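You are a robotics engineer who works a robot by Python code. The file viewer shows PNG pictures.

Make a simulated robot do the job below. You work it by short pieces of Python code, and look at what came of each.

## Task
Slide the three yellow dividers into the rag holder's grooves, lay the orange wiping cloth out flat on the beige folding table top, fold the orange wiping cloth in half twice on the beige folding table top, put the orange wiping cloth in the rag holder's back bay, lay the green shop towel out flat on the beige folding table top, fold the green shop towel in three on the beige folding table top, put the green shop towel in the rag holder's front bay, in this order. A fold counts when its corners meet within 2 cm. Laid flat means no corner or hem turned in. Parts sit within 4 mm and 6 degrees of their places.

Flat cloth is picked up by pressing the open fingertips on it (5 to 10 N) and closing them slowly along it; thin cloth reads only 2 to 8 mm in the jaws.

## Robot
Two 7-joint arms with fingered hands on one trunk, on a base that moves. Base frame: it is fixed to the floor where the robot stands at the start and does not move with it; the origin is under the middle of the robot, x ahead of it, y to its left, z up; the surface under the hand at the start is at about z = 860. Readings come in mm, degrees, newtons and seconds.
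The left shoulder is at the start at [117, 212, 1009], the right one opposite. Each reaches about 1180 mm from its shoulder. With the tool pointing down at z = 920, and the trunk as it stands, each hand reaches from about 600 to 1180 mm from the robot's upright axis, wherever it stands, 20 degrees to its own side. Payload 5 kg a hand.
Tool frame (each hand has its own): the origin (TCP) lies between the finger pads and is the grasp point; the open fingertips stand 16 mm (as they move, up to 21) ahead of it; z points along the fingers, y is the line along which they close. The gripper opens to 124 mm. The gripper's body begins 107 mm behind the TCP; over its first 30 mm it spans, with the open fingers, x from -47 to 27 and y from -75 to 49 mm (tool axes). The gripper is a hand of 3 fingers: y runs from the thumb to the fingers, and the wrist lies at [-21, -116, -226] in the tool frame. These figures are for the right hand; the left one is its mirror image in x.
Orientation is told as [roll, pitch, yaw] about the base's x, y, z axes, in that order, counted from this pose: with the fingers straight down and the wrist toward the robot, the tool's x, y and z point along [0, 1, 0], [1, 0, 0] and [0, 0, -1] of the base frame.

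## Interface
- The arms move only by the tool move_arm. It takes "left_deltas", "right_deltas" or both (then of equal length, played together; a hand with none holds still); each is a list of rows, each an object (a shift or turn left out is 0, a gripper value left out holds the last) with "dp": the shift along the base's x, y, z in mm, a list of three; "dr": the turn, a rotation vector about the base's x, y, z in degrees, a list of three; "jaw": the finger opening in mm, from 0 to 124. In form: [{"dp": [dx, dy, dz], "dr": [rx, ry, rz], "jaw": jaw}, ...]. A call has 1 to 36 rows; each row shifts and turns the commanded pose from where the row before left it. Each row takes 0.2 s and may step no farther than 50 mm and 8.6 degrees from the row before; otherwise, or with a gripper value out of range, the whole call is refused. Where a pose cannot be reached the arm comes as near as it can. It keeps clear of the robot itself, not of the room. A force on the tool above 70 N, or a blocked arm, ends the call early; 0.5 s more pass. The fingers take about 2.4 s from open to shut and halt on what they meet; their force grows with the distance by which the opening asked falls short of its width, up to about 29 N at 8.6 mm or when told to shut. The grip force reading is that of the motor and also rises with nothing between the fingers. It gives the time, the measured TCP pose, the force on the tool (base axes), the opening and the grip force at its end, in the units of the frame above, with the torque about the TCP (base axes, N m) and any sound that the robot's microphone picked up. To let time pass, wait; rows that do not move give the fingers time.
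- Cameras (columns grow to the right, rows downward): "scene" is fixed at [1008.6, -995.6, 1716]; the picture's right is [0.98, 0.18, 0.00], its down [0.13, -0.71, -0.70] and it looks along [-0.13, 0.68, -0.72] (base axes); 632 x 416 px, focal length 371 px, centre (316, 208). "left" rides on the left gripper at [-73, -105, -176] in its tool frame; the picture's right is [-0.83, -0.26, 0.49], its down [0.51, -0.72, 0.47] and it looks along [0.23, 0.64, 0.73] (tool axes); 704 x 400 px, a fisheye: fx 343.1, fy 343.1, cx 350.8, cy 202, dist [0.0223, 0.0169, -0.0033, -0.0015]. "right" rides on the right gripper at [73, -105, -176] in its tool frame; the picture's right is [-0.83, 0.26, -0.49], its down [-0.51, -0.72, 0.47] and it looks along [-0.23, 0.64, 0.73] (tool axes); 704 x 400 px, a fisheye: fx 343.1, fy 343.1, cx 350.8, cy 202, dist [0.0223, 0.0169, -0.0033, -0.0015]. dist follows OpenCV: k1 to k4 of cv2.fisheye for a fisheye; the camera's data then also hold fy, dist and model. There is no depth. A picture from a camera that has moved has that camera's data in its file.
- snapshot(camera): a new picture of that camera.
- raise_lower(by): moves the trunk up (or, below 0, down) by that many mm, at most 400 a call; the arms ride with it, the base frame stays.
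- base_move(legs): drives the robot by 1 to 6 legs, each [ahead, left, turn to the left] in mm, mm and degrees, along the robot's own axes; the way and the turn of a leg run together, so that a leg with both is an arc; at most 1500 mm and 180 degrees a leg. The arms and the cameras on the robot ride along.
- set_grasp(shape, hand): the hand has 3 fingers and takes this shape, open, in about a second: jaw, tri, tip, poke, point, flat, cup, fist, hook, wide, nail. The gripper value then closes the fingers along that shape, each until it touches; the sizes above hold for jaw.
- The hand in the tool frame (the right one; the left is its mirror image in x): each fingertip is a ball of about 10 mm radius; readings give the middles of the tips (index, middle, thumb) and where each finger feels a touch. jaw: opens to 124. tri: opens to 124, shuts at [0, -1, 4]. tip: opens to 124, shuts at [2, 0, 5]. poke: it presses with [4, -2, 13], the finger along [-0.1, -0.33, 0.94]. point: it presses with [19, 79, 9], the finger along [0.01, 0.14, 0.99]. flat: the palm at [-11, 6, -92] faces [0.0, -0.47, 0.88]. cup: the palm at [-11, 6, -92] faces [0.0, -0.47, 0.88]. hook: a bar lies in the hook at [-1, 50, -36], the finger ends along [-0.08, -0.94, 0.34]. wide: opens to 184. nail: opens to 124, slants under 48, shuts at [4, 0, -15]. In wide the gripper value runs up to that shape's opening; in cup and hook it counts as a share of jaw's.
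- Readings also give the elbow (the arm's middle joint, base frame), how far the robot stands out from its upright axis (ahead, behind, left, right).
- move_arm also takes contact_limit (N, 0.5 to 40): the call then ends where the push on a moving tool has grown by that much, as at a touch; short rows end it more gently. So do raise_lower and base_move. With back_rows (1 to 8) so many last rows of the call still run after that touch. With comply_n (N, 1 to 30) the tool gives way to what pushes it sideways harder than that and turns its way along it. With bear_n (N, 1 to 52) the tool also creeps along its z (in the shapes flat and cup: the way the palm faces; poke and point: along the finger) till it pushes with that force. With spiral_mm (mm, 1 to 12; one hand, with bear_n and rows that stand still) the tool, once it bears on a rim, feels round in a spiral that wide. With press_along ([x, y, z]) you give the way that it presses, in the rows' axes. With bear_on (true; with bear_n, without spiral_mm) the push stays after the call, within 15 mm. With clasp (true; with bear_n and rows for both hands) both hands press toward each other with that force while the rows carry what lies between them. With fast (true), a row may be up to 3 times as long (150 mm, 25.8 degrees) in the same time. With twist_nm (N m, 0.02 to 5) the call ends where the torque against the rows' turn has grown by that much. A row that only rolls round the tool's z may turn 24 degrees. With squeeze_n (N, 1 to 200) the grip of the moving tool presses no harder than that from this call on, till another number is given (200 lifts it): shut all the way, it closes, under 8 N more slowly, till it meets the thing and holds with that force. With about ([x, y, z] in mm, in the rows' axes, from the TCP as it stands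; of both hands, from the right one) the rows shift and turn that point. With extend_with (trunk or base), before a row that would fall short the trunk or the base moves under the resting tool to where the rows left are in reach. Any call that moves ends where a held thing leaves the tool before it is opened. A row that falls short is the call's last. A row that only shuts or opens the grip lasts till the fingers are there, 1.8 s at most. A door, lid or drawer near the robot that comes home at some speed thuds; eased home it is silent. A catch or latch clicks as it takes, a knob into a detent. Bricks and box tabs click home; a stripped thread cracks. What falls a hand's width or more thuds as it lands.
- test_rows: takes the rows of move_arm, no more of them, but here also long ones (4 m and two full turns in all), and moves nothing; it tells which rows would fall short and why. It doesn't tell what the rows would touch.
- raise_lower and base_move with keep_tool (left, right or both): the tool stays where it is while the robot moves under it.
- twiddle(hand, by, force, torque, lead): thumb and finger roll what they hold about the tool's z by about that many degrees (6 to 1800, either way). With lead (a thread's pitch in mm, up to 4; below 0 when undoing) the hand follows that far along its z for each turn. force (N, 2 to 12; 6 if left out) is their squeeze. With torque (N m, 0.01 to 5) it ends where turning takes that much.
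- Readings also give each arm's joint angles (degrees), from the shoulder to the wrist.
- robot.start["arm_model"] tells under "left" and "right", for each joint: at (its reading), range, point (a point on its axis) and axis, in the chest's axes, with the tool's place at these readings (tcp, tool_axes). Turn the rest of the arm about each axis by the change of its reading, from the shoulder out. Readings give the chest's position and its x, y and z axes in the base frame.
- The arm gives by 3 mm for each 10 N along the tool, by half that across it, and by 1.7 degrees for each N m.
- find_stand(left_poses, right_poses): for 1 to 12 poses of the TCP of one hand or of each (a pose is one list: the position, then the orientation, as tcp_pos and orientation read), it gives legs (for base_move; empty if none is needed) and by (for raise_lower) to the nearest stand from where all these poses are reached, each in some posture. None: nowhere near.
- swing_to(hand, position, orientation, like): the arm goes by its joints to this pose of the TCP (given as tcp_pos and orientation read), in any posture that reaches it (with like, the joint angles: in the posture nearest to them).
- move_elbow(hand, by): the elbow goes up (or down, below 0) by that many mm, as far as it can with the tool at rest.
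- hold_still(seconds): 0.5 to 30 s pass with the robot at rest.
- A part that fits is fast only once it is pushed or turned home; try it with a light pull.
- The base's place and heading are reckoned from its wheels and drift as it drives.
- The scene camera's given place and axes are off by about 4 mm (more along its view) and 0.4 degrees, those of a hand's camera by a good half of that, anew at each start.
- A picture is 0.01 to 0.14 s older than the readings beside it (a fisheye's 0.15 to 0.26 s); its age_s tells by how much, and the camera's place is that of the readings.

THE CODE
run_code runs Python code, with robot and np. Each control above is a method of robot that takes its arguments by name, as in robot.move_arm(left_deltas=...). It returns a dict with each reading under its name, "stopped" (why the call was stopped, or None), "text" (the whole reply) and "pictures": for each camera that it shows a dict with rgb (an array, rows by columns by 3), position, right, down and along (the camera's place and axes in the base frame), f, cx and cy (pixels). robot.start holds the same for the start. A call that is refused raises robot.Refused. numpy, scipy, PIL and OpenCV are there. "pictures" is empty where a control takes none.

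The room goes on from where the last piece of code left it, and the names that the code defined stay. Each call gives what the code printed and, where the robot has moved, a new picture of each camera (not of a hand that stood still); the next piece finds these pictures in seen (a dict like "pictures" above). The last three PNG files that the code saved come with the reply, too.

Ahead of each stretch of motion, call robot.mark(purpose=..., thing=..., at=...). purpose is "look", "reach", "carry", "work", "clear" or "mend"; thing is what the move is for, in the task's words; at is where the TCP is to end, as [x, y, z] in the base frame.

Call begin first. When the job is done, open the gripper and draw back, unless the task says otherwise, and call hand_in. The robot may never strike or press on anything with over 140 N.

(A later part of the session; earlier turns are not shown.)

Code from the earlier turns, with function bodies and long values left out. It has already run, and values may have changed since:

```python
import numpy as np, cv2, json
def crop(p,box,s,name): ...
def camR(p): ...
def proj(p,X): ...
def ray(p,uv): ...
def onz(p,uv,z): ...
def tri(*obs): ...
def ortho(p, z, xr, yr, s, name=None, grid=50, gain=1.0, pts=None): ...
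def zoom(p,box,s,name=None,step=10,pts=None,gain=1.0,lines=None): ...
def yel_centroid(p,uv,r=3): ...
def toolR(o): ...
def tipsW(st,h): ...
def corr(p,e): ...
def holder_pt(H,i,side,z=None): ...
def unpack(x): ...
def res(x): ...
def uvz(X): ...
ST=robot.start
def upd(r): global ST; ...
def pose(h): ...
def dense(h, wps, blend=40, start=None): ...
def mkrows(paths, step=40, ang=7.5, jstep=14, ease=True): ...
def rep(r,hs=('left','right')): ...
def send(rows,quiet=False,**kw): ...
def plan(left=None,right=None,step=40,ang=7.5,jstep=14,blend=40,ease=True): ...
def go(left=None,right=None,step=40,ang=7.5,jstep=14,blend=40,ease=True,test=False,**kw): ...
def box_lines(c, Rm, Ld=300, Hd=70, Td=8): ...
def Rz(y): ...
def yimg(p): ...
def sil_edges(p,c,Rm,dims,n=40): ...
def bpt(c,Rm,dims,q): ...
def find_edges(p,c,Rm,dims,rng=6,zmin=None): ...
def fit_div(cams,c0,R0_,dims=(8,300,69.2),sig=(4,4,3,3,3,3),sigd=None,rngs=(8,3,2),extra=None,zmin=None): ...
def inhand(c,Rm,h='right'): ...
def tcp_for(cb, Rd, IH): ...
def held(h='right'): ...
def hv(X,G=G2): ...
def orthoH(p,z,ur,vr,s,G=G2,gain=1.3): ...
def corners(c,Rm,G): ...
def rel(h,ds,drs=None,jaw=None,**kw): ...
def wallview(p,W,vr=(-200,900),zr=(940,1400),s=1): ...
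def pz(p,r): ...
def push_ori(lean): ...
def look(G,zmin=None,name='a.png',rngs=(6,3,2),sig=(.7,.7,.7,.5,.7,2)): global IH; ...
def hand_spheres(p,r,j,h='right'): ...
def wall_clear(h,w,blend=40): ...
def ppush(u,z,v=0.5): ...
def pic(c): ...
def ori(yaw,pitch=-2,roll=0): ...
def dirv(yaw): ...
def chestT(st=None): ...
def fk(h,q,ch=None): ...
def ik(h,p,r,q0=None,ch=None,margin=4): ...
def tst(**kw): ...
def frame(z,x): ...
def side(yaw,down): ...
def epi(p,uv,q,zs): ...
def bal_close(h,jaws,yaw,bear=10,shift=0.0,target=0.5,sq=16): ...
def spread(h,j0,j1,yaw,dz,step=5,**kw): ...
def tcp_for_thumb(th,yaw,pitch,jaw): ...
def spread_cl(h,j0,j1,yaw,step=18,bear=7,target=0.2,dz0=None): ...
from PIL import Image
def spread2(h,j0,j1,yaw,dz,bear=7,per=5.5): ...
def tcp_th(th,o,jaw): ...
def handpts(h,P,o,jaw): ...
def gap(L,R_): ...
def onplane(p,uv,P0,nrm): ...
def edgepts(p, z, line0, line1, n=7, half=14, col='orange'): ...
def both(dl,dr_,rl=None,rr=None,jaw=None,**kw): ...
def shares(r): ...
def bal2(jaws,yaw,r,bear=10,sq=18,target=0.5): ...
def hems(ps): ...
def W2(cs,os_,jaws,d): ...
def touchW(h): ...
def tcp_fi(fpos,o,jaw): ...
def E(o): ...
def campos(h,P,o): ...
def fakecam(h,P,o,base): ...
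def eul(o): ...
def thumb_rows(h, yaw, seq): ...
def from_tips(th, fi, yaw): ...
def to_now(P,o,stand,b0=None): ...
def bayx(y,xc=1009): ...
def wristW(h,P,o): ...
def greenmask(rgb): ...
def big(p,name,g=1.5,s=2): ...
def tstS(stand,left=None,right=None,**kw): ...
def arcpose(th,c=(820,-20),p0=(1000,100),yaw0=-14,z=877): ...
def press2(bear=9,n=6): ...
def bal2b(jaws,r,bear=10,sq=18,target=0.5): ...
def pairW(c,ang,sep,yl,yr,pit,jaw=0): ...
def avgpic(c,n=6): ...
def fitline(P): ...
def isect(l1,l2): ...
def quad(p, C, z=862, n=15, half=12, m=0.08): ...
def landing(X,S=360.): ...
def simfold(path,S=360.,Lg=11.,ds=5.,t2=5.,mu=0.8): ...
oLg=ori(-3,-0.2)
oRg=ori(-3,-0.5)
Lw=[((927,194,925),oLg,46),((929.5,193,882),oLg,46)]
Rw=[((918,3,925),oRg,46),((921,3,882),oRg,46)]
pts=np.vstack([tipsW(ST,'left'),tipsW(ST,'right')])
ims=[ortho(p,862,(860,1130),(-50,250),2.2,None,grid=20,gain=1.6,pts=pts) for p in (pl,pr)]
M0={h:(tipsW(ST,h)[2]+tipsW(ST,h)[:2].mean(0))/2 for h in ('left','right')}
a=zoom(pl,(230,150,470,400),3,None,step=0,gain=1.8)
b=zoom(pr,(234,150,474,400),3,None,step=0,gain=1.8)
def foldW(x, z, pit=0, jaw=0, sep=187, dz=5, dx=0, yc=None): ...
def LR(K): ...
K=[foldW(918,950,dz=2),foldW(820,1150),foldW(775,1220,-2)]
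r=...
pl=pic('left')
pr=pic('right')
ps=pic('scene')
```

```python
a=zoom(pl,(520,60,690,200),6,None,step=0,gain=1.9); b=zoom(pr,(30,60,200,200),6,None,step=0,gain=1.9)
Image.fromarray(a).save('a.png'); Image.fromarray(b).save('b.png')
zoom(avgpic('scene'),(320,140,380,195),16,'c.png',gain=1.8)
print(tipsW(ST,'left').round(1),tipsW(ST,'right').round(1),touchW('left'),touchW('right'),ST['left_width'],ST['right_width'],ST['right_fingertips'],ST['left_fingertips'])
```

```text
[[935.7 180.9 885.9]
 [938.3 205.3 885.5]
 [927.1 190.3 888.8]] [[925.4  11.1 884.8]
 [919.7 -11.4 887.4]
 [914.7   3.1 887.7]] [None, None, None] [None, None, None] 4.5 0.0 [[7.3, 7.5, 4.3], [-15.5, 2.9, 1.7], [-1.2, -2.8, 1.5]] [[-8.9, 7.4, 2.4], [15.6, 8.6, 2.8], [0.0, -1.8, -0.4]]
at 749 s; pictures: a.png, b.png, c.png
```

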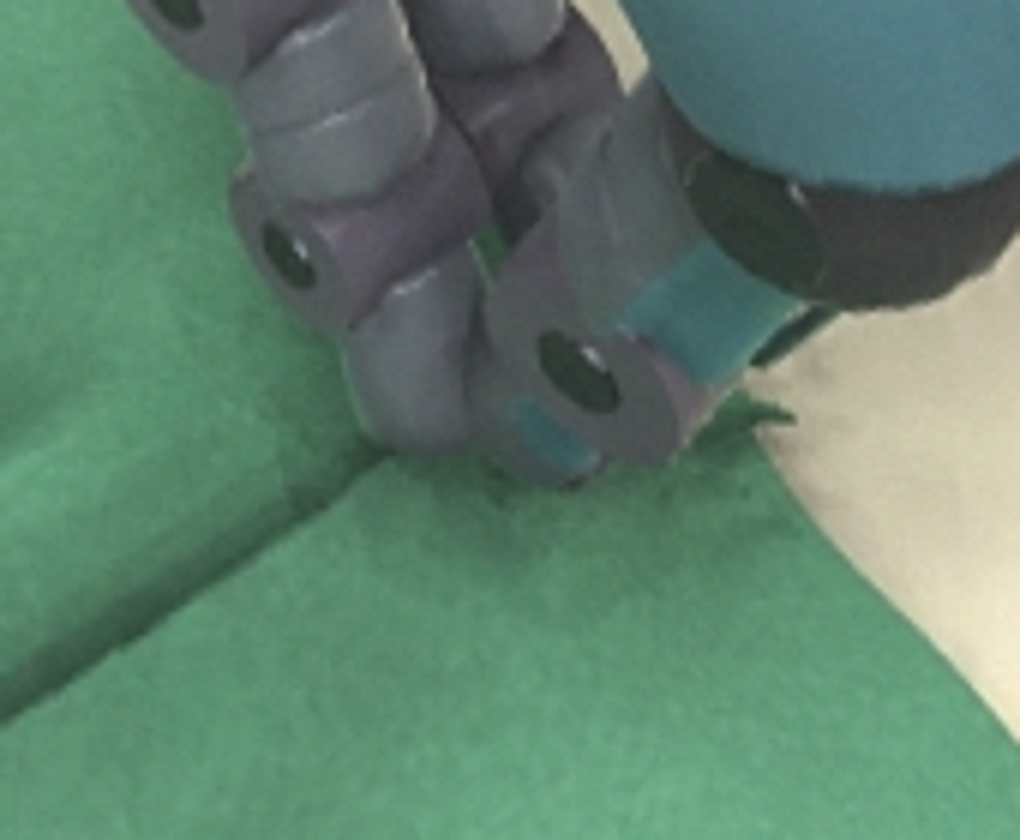

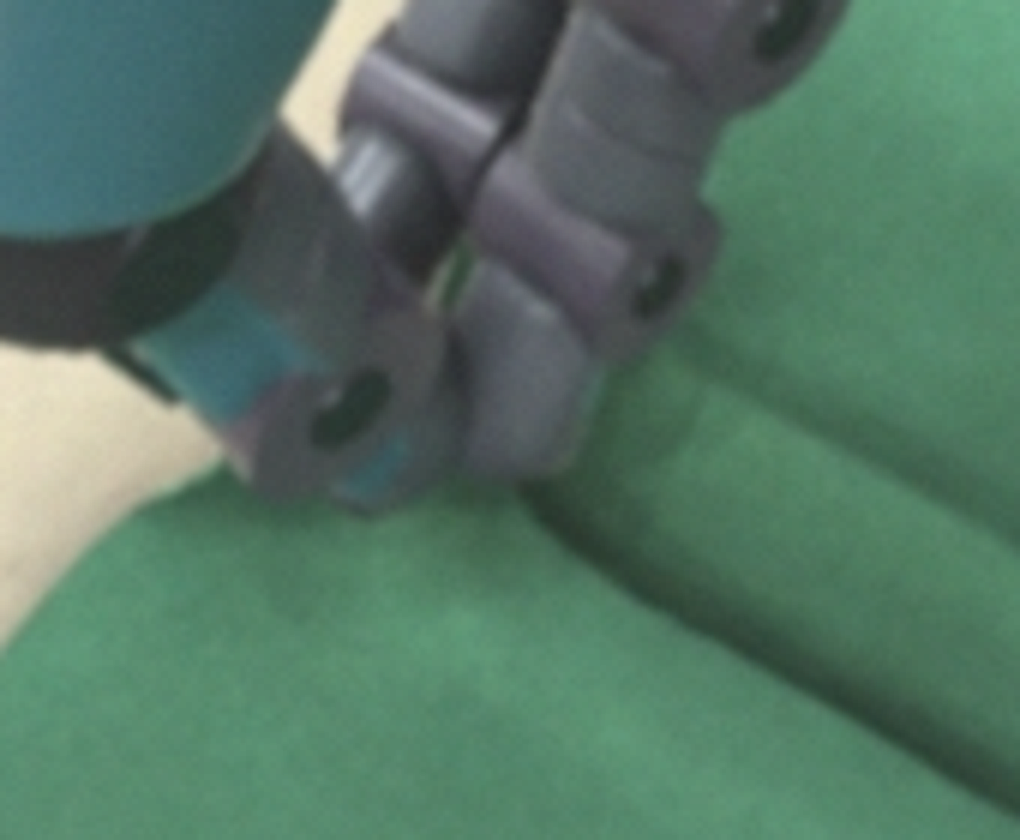

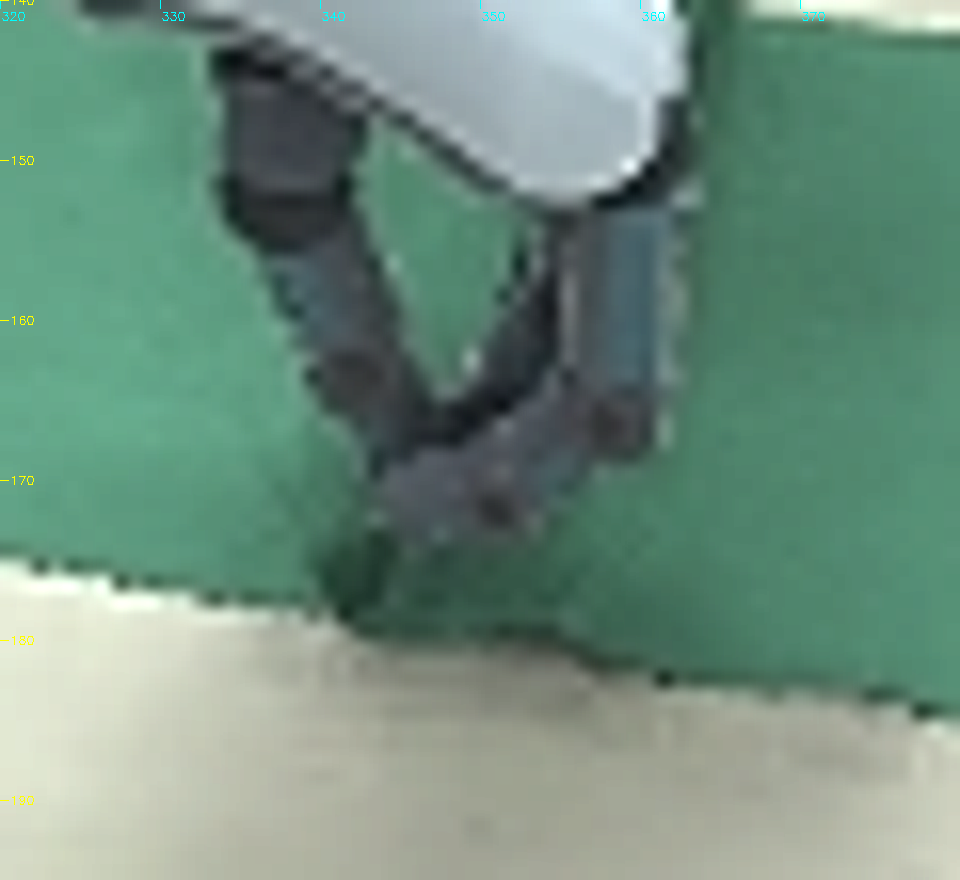

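```python
robot.mark(purpose='mend',thing='green shop towel',at=[929,190,915])
ds=[[0,0,0],[0,0,3],[0,0,8],[0,0,10],[0,0,6]]
r=both(ds,ds,jaw=[12,24,36,48,56])
upd(robot.hold_still(seconds=0.5))
pl=avgpic('left',4); pr=avgpic('right',4); ps=avgpic('scene')
ims=[ortho(p,866,(840,1110),(-50,250),2.4,None,grid=20,gain=1.9) for p in (pl,pr)]
Image.fromarray(np.hstack(ims)).save('a.png')
zoom(ps,(320,140,380,195),16,'c.png',gain=1.8)
for p in (pl,pr): print(p['cam'],'far',edgepts(p,862,(1074,-22),(1076,195),n=6,half=14,col='green').round(1).tolist())
print('near (scene)',edgepts(ps,862,(616,226),(598,15),n=6,half=16,col='green').round(1).tolist())
```

```text
left [926.5, 188.9, 916.0] [0.1, 1.0, -3.3] F [-0.4, -0.8, -0.4] T [0.01, -0.02, -0.02] w 42.4 g 0.1
right [918.2, 6.2, 917.2] [0.1, 0.6, -2.7] F [-0.4, 0.0, -0.3] T [-0.02, 0.01, 0.0] w 46.0 g 0.0
  | left joints allow a turn about the tool's z of: [100.0, -50.0] / right joints allow a turn about the tool's z of: [50.0, -30.0] / stops so far: 1
left far [[1081.7, -22.1], [1082.9, 21.3], [1082.0, 64.7], [1081.9, 108.1], [1080.3, 151.6]]
right far [[1082.4, 21.3], [1081.5, 64.7], [1081.2, 108.1], [1079.6, 151.6], [1079.0, 195.0]]
near (scene) [[623.2, 225.4], [616.4, 183.5], [611.8, 141.3], [607.4, 99.2], [604.6, 56.9], [601.2, 14.7]]
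at 752 s; pictures: scene, right, left, a.png, c.png
```

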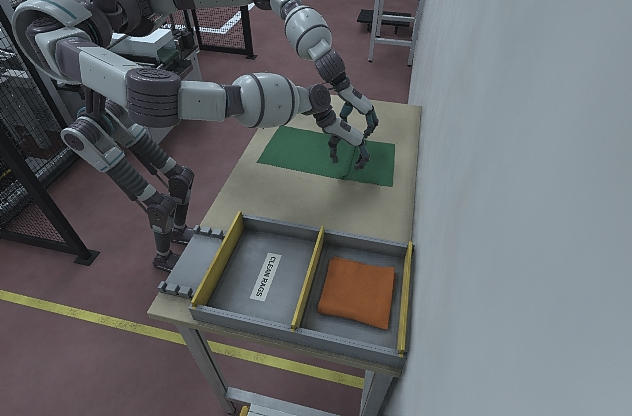

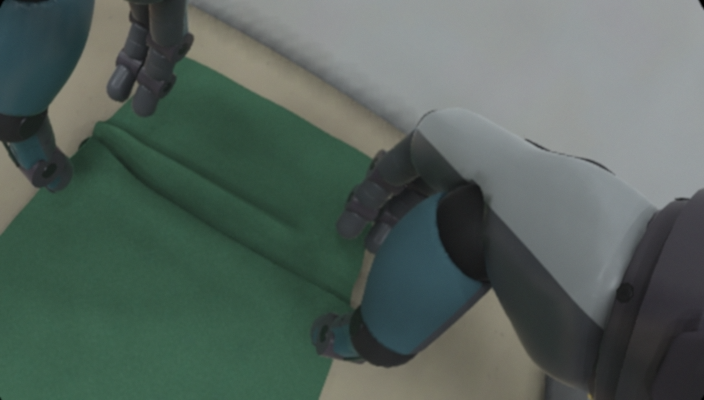

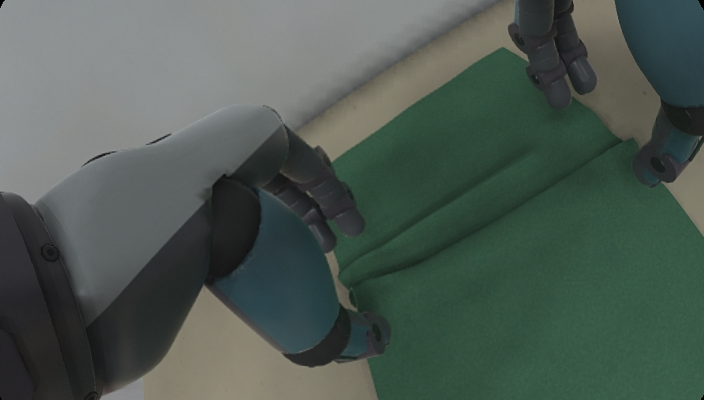

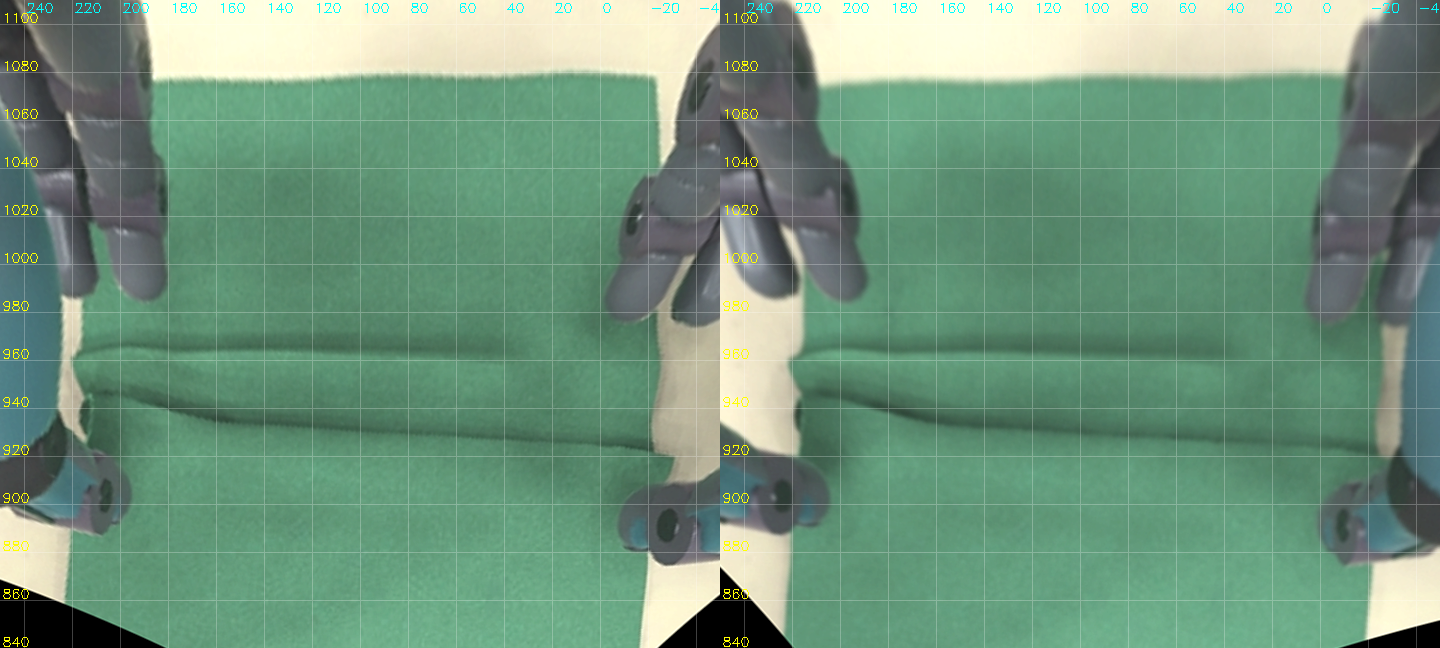

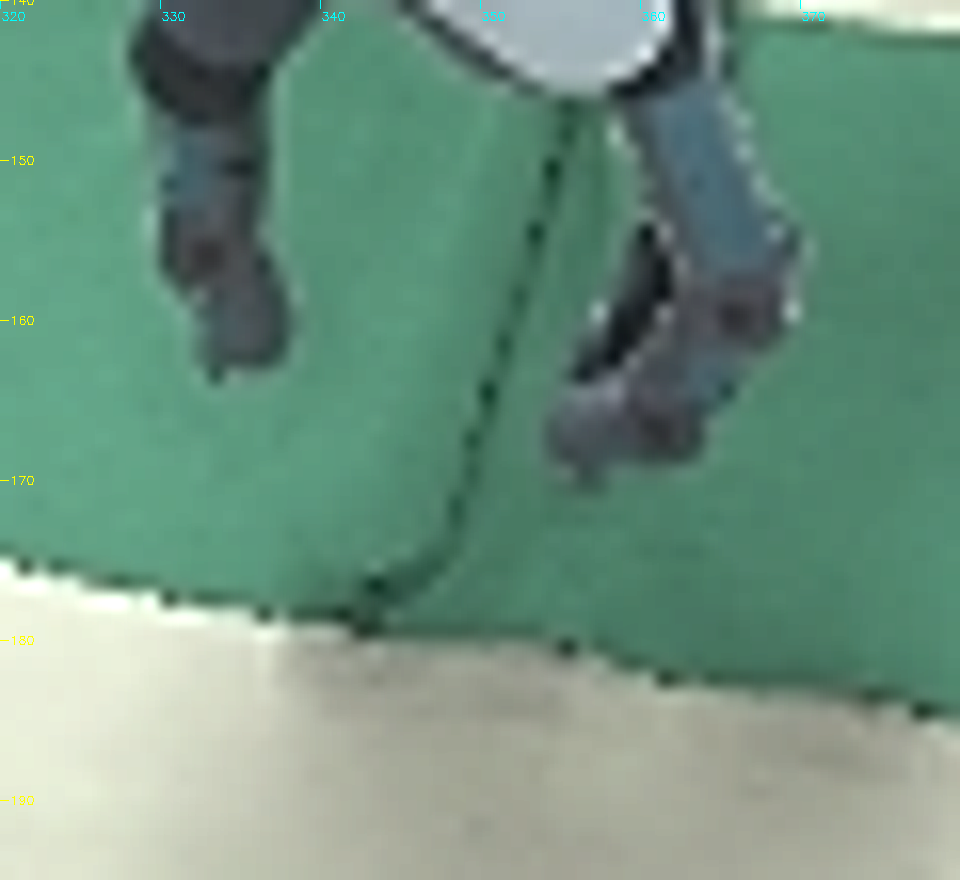

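```python
PL,oL=pose('left'); PR,oR=pose('right')
Lw=[((900,192,930),ori(-3,-0.3),46),((690,207,925),ori(-3,-0.3),46),((666,208,882),ori(-3,-0.3),46)]
Rw=[((890,8,930),ori(-3,-0.3),46),((672,22,925),ori(-3,-0.3),46),((647,24,882),ori(-3,-0.3),46)]
r=tst(left=Lw,right=Rw); assert 'every row' in r['text']
robot.mark(purpose='mend',thing='green shop towel',at=[595,211,877])
go(left=Lw,right=Rw,quiet=True)
r=press2(4.5); shares(r)
prof=np.diff(0.5-0.5*np.cos(np.linspace(0,np.pi,8)))
dl=[np.array([-70,5,0])*t for t in prof]; dr_=[np.array([-52,3,0])*t for t in prof]
r=both(dl,dr_,bear_n=4.5)
upd(robot.hold_still(seconds=0.5))
pl=pic('left'); pr=pic('right'); ps=avgpic('scene')
ims=[ortho(p,862,(500,1150),(-80,310),1.3,None,grid=50,gain=1.7) for p in (pl,pr,ps)]
Image.fromarray(np.hstack(ims)).save('a.png')
```

```text
9 rows: every row is in reach
  left w 43.8 g 0.0 share 0.39 F 5.0 pitch -0.3 mid [666.7 211.3 872.5] z [872.2 872.2 872.7]
  right w 46.2 g 0.2 share 0.61 F 3.5 pitch -0.4 mid [643.5  20.7 873.8] z [872.7 873.8 874.4]
left [597.2, 213.8, 875.7] [-0.1, -0.4, -2.7] F [1.4, -0.7, 4.5] T [-0.01, -0.04, 0.0] w 46.4 g 0.1
right [590.9, 25.6, 877.4] [0.0, -0.1, -3.0] F [0.3, 0.3, 4.3] T [0.03, 0.01, 0.02] w 46.5 g 0.0
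  | left joints allow a turn about the tool's z of: [60.0, -50.0] / right joints allow a turn about the tool's z of: [290.0, -70.0] / stops so far: 1
at 759 s; pictures: scene, right, left, a.png
```

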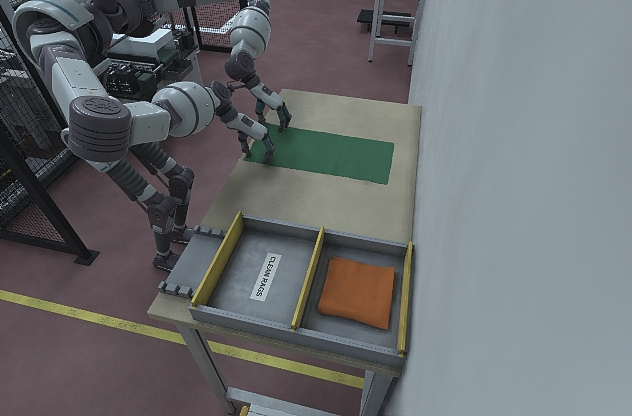

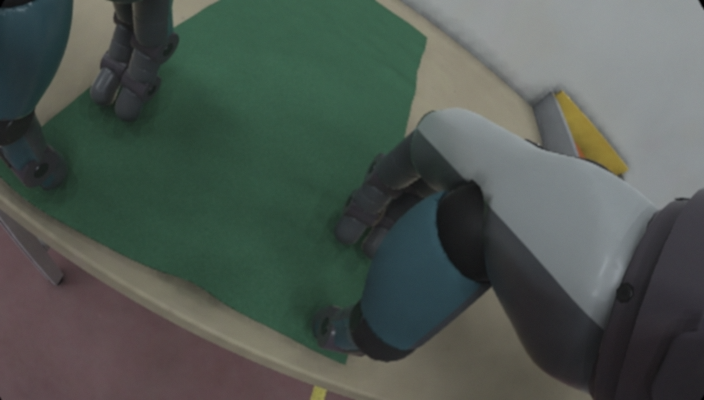

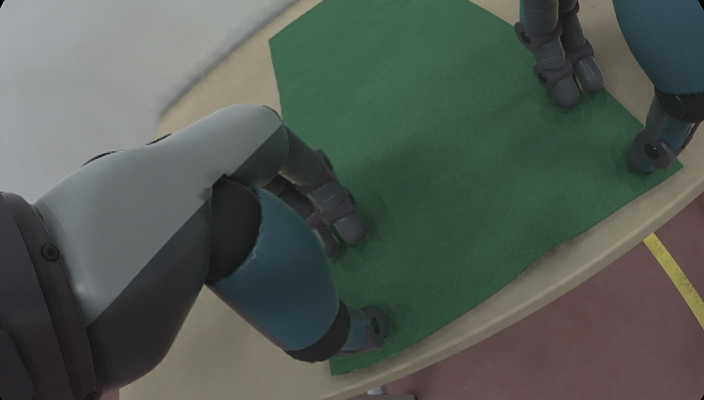

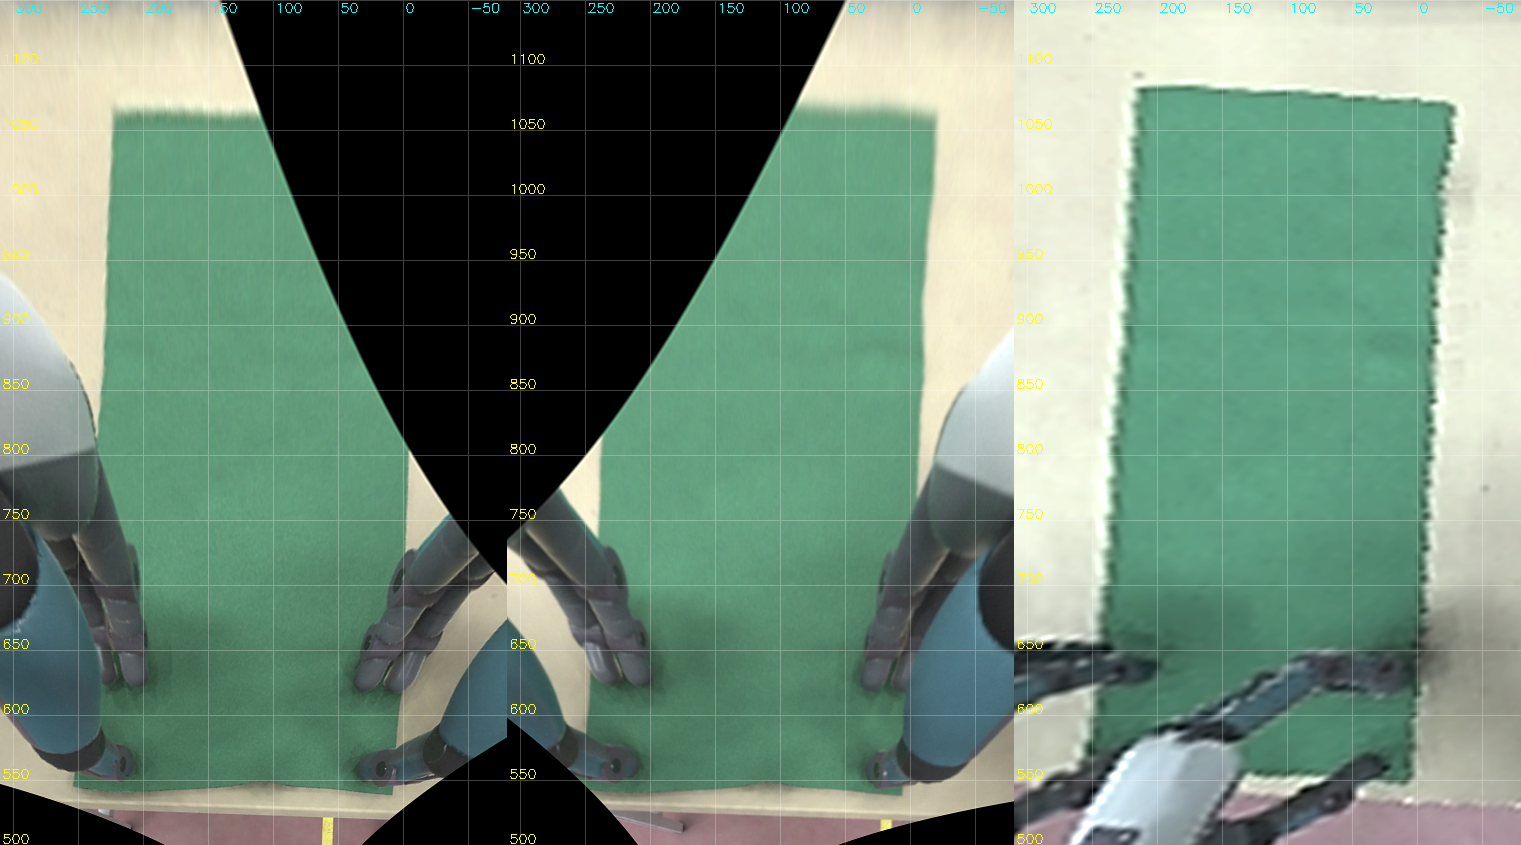

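```python
PL,oL=pose('left'); PR,oR=pose('right')
Lw=[(PL+[0,0,40],oL,46),((870,202,935),ori(-3,-0.2),28),((896,200,910),ori(-3,-0.2),24)]
Rw=[(PR+[0,0,40],oR,46),((860,24,935),ori(-3,-0.3),28),((886,22,910),ori(-3,-0.3),24)]
r=tst(left=Lw,right=Rw); assert 'every row' in r['text']
robot.mark(purpose='reach',thing='green shop towel',at=[896,200,877])
go(left=Lw,right=Rw)
upd(robot.hold_still(seconds=0.5))
pl=avgpic('left',3); pr=avgpic('right',3); ps=avgpic('scene')
pts=np.vstack([tipsW(ST,'left'),tipsW(ST,'right')]); print(pts.round(1))
for p in (pl,pr): print(p['cam'],'far',edgepts(p,862,(1063,-8),(1074,210),n=6,half=12,col='green').round(1).tolist())
print('near (scene)',edgepts(ps,862,(555,240),(548,20),n=6,half=10,col='green').round(1).tolist())
ims=[ortho(p,862,(800,1100),(-40,260),2.2,None,grid=20,gain=1.7,pts=pts) for p in (pl,pr)]
Image.fromarray(np.hstack(ims)).save('a.png')
```

```text
10 rows: every row is in reach
left [894.1, 200.8, 909.5] [-0.1, -0.1, -2.7] F [0.1, -0.9, 0.4] T [-0.01, -0.03, -0.01] w 25.1 g 0.0
right [886.0, 21.1, 908.2] [-0.1, -0.2, -3.1] F [-1.0, 0.4, -0.1] T [-0.01, -0.02, 0.0] w 25.4 g 0.1
  | left joints allow a turn about the tool's z of: [120.0, -40.0] / right joints allow a turn about the tool's z of: [40.0, -40.0] / stops so far: 1
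[[915.9 192.4 903.6]
 [917.6 214.3 904.5]
 [871.1 203.5 905.1]
 [909.2  28.2 903. ]
 [907.6   4.9 902.9]
 [863.5  22.6 903.7]]
left far [[1062.8, -8.0], [1065.9, 35.6], [1069.4, 79.1], [1070.8, 122.7], [1073.5, 166.3], [1074.7, 210.0]]
right far [[1063.7, -8.0], [1065.9, 35.6], [1068.9, 79.1], [1070.3, 122.8], [1072.0, 166.4], [1072.5, 210.1]]
near (scene) [[550.6, 196.1], [551.2, 152.0], [549.3, 108.0], [549.9, 64.0], [546.3, 20.1]]
at 762 s; pictures: scene, right, left, a.png
```

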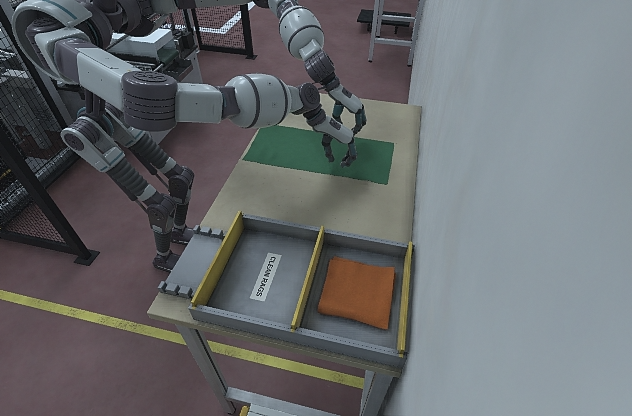

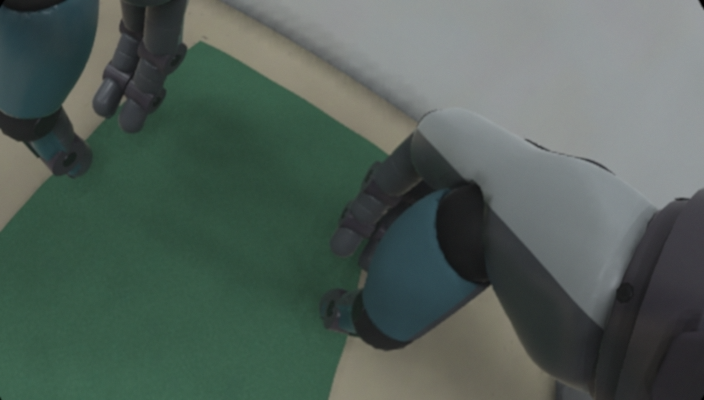

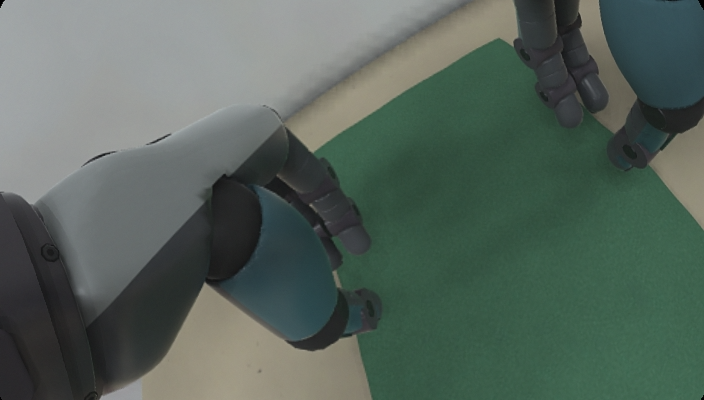

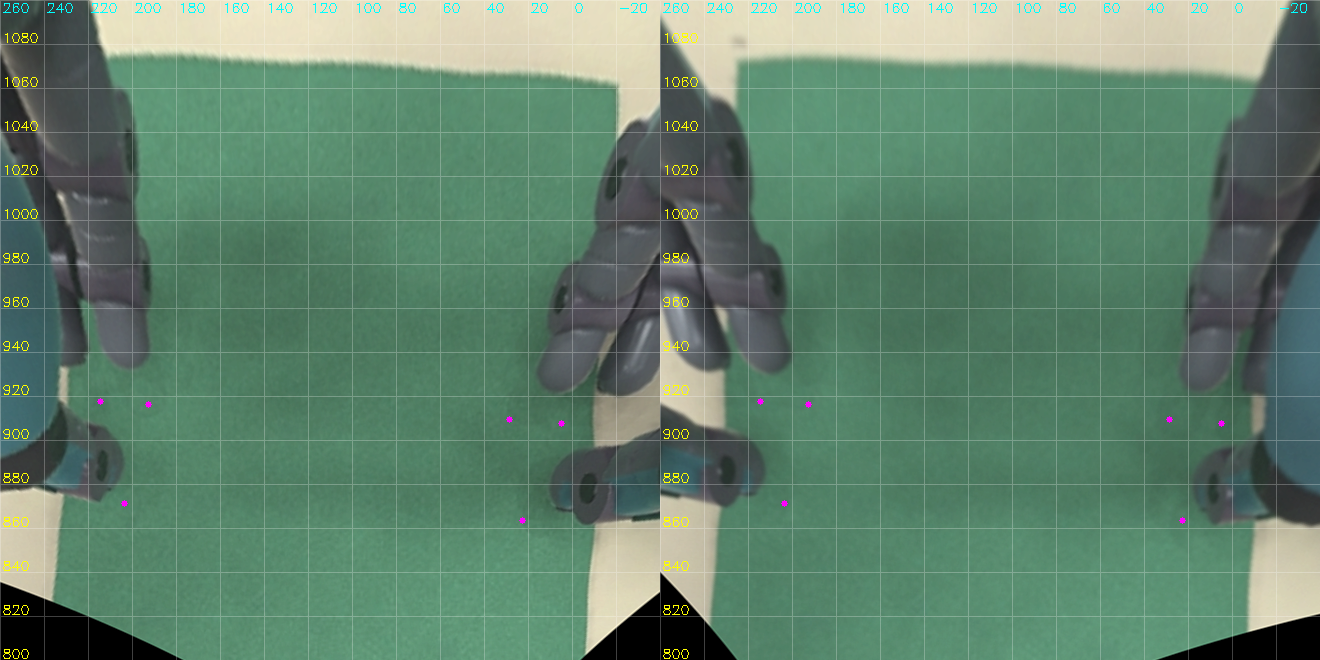

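```python
Lw=[((897,203,881),ori(-2.7,-0.1),24)]; Rw=[((890,19,881),ori(-2.7,-0.2),24)]
go(left=Lw,right=Rw,quiet=True)
r=press2(6)
r=bal2b([24,12],r,bear=6,sq=20)
upd(robot.hold_still(seconds=0.5))
def lookp():
    global pl,pr
    pl=avgpic('left',3); pr=avgpic('right',3)
    a=zoom(pl,(300,70,680,330),2.6,None,step=0,gain=2.0); b=zoom(pr,(24,70,404,330),2.6,None,step=0,gain=2.0)
    Image.fromarray(np.vstack([a,b])).save('a.png')
lookp()
zoom(avgpic('scene'),(310,140,370,195),16,'c.png',gain=1.8)
```

```text
left w 23.1 g 2.9 share 1.01 F 4.8 pitch -0.4 mid [900.5 201.6 872.9] z [872.5 872.1 873.4]
  right w 23.6 g 0.1 share -0.06 F 4.8 pitch -0.2 mid [891.2  17.4 872.6] z [872.2 872.1 873. ]
jaw 12
  left w 10.1 g 2.1 share 0.25 F 4.5 pitch -1.6 mid [900.9 201.6 871. ] z [870.7 870.6 871.3]
  right w 11.0 g 3.5 share 0.95 F 5.5 pitch 0.7 mid [893.4  16.8 872. ] z [871.3 870.  873.3]
at 767 s; pictures: scene, right, left, a.png, c.png
```

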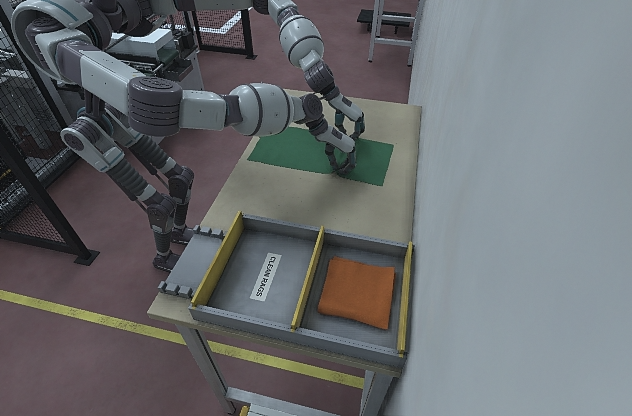

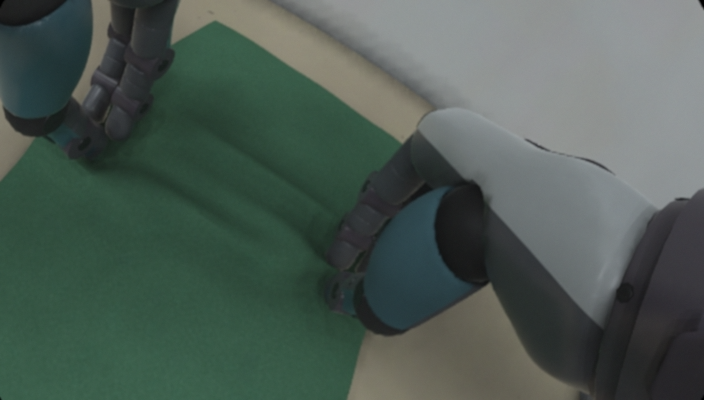

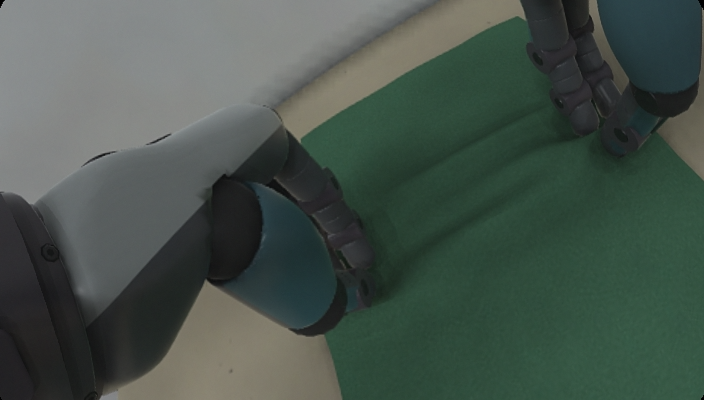

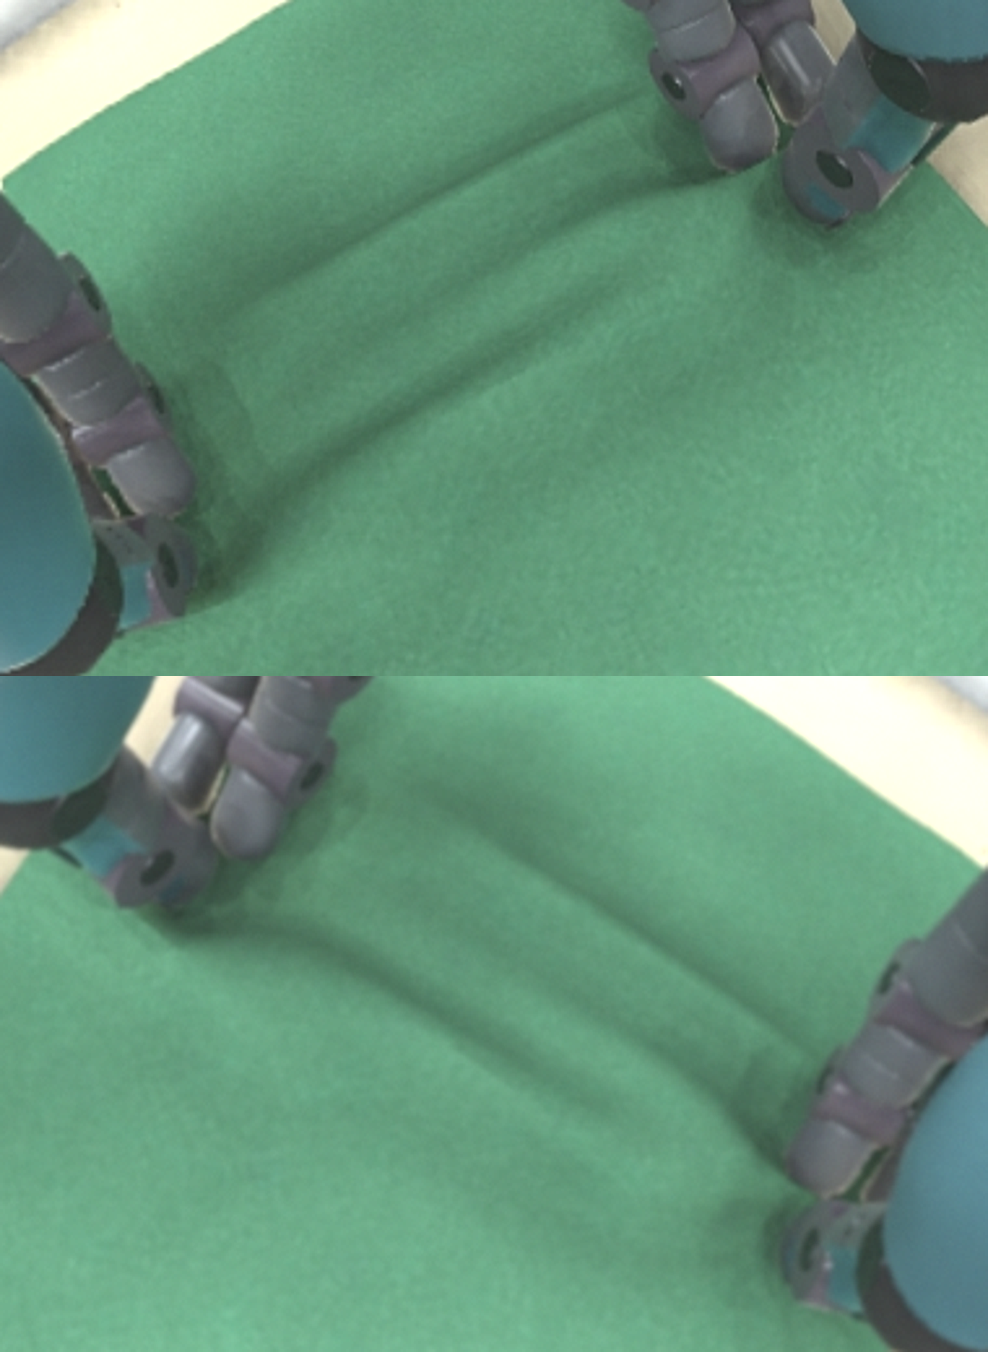

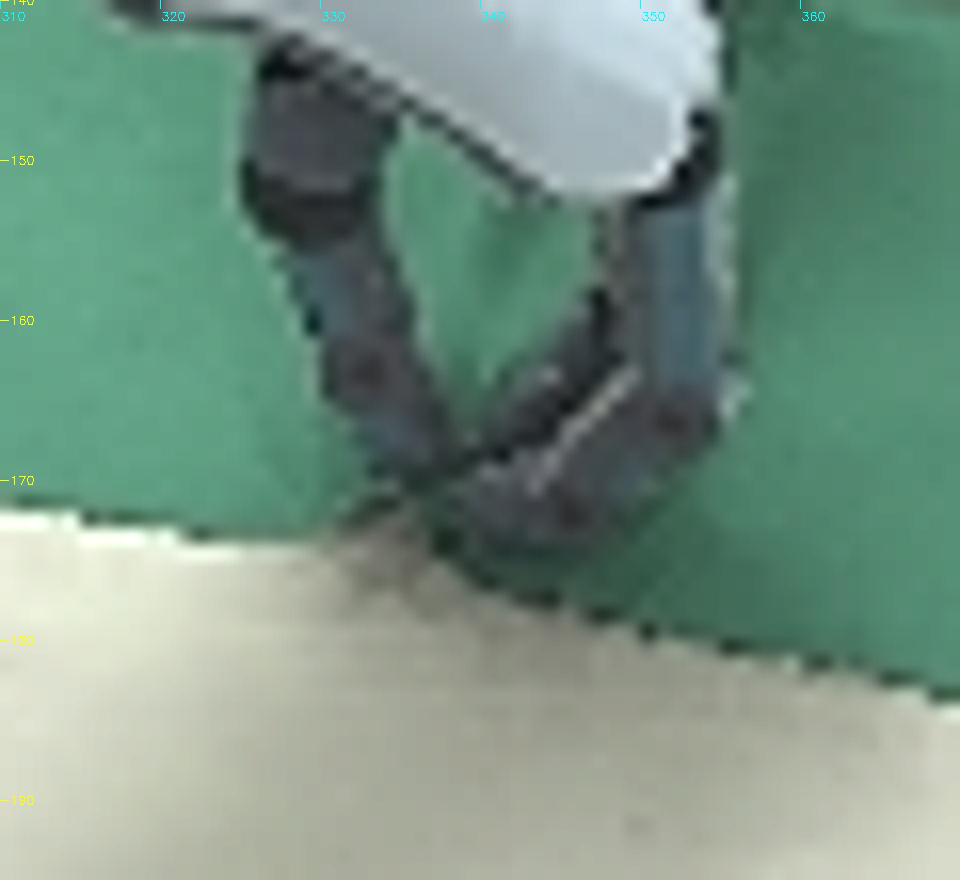

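```python
ds=[[0,0,4],[0,0,5],[0,0,3],[0,0,0],[0,0,0]]
r=both(ds,ds,jaw=[12,16,28,40,50])
upd(robot.hold_still(seconds=0.5))
lookp()
zoom(avgpic('scene'),(310,140,370,195),16,'c.png',gain=1.8)
pts=np.vstack([tipsW(ST,'left'),tipsW(ST,'right')]); print(pts.round(1))
ims=[ortho(p,866,(820,1090),(-40,260),2.2,None,grid=20,gain=1.9,pts=pts) for p in (pl,pr)]
Image.fromarray(np.hstack(ims)).save('b.png')
```

```text
left [898.3, 202.9, 883.6] [0.0, -1.6, -2.3] F [-0.2, -0.1, 0.0] T [0.01, 0.02, 0.01] w 48.7 g 0.0
right [891.1, 19.0, 883.8] [0.2, 0.8, -2.6] F [-0.4, -0.4, 0.9] T [0.0, 0.0, 0.01] w 48.6 g 0.1
  | left joints allow a turn about the tool's z of: [120.0, -40.0] / right joints allow a turn about the tool's z of: [120.0, -30.0] / stops so far: 1
[[932.3 192.8 879.6]
 [933.  216.8 879.8]
 [863.7 204.4 879.8]
 [925.5  25.6 877. ]
 [924.6   1.3 878. ]
 [855.6  20.6 880.9]]
at 771 s; pictures: scene, right, left, a.png, c.png, b.png
```

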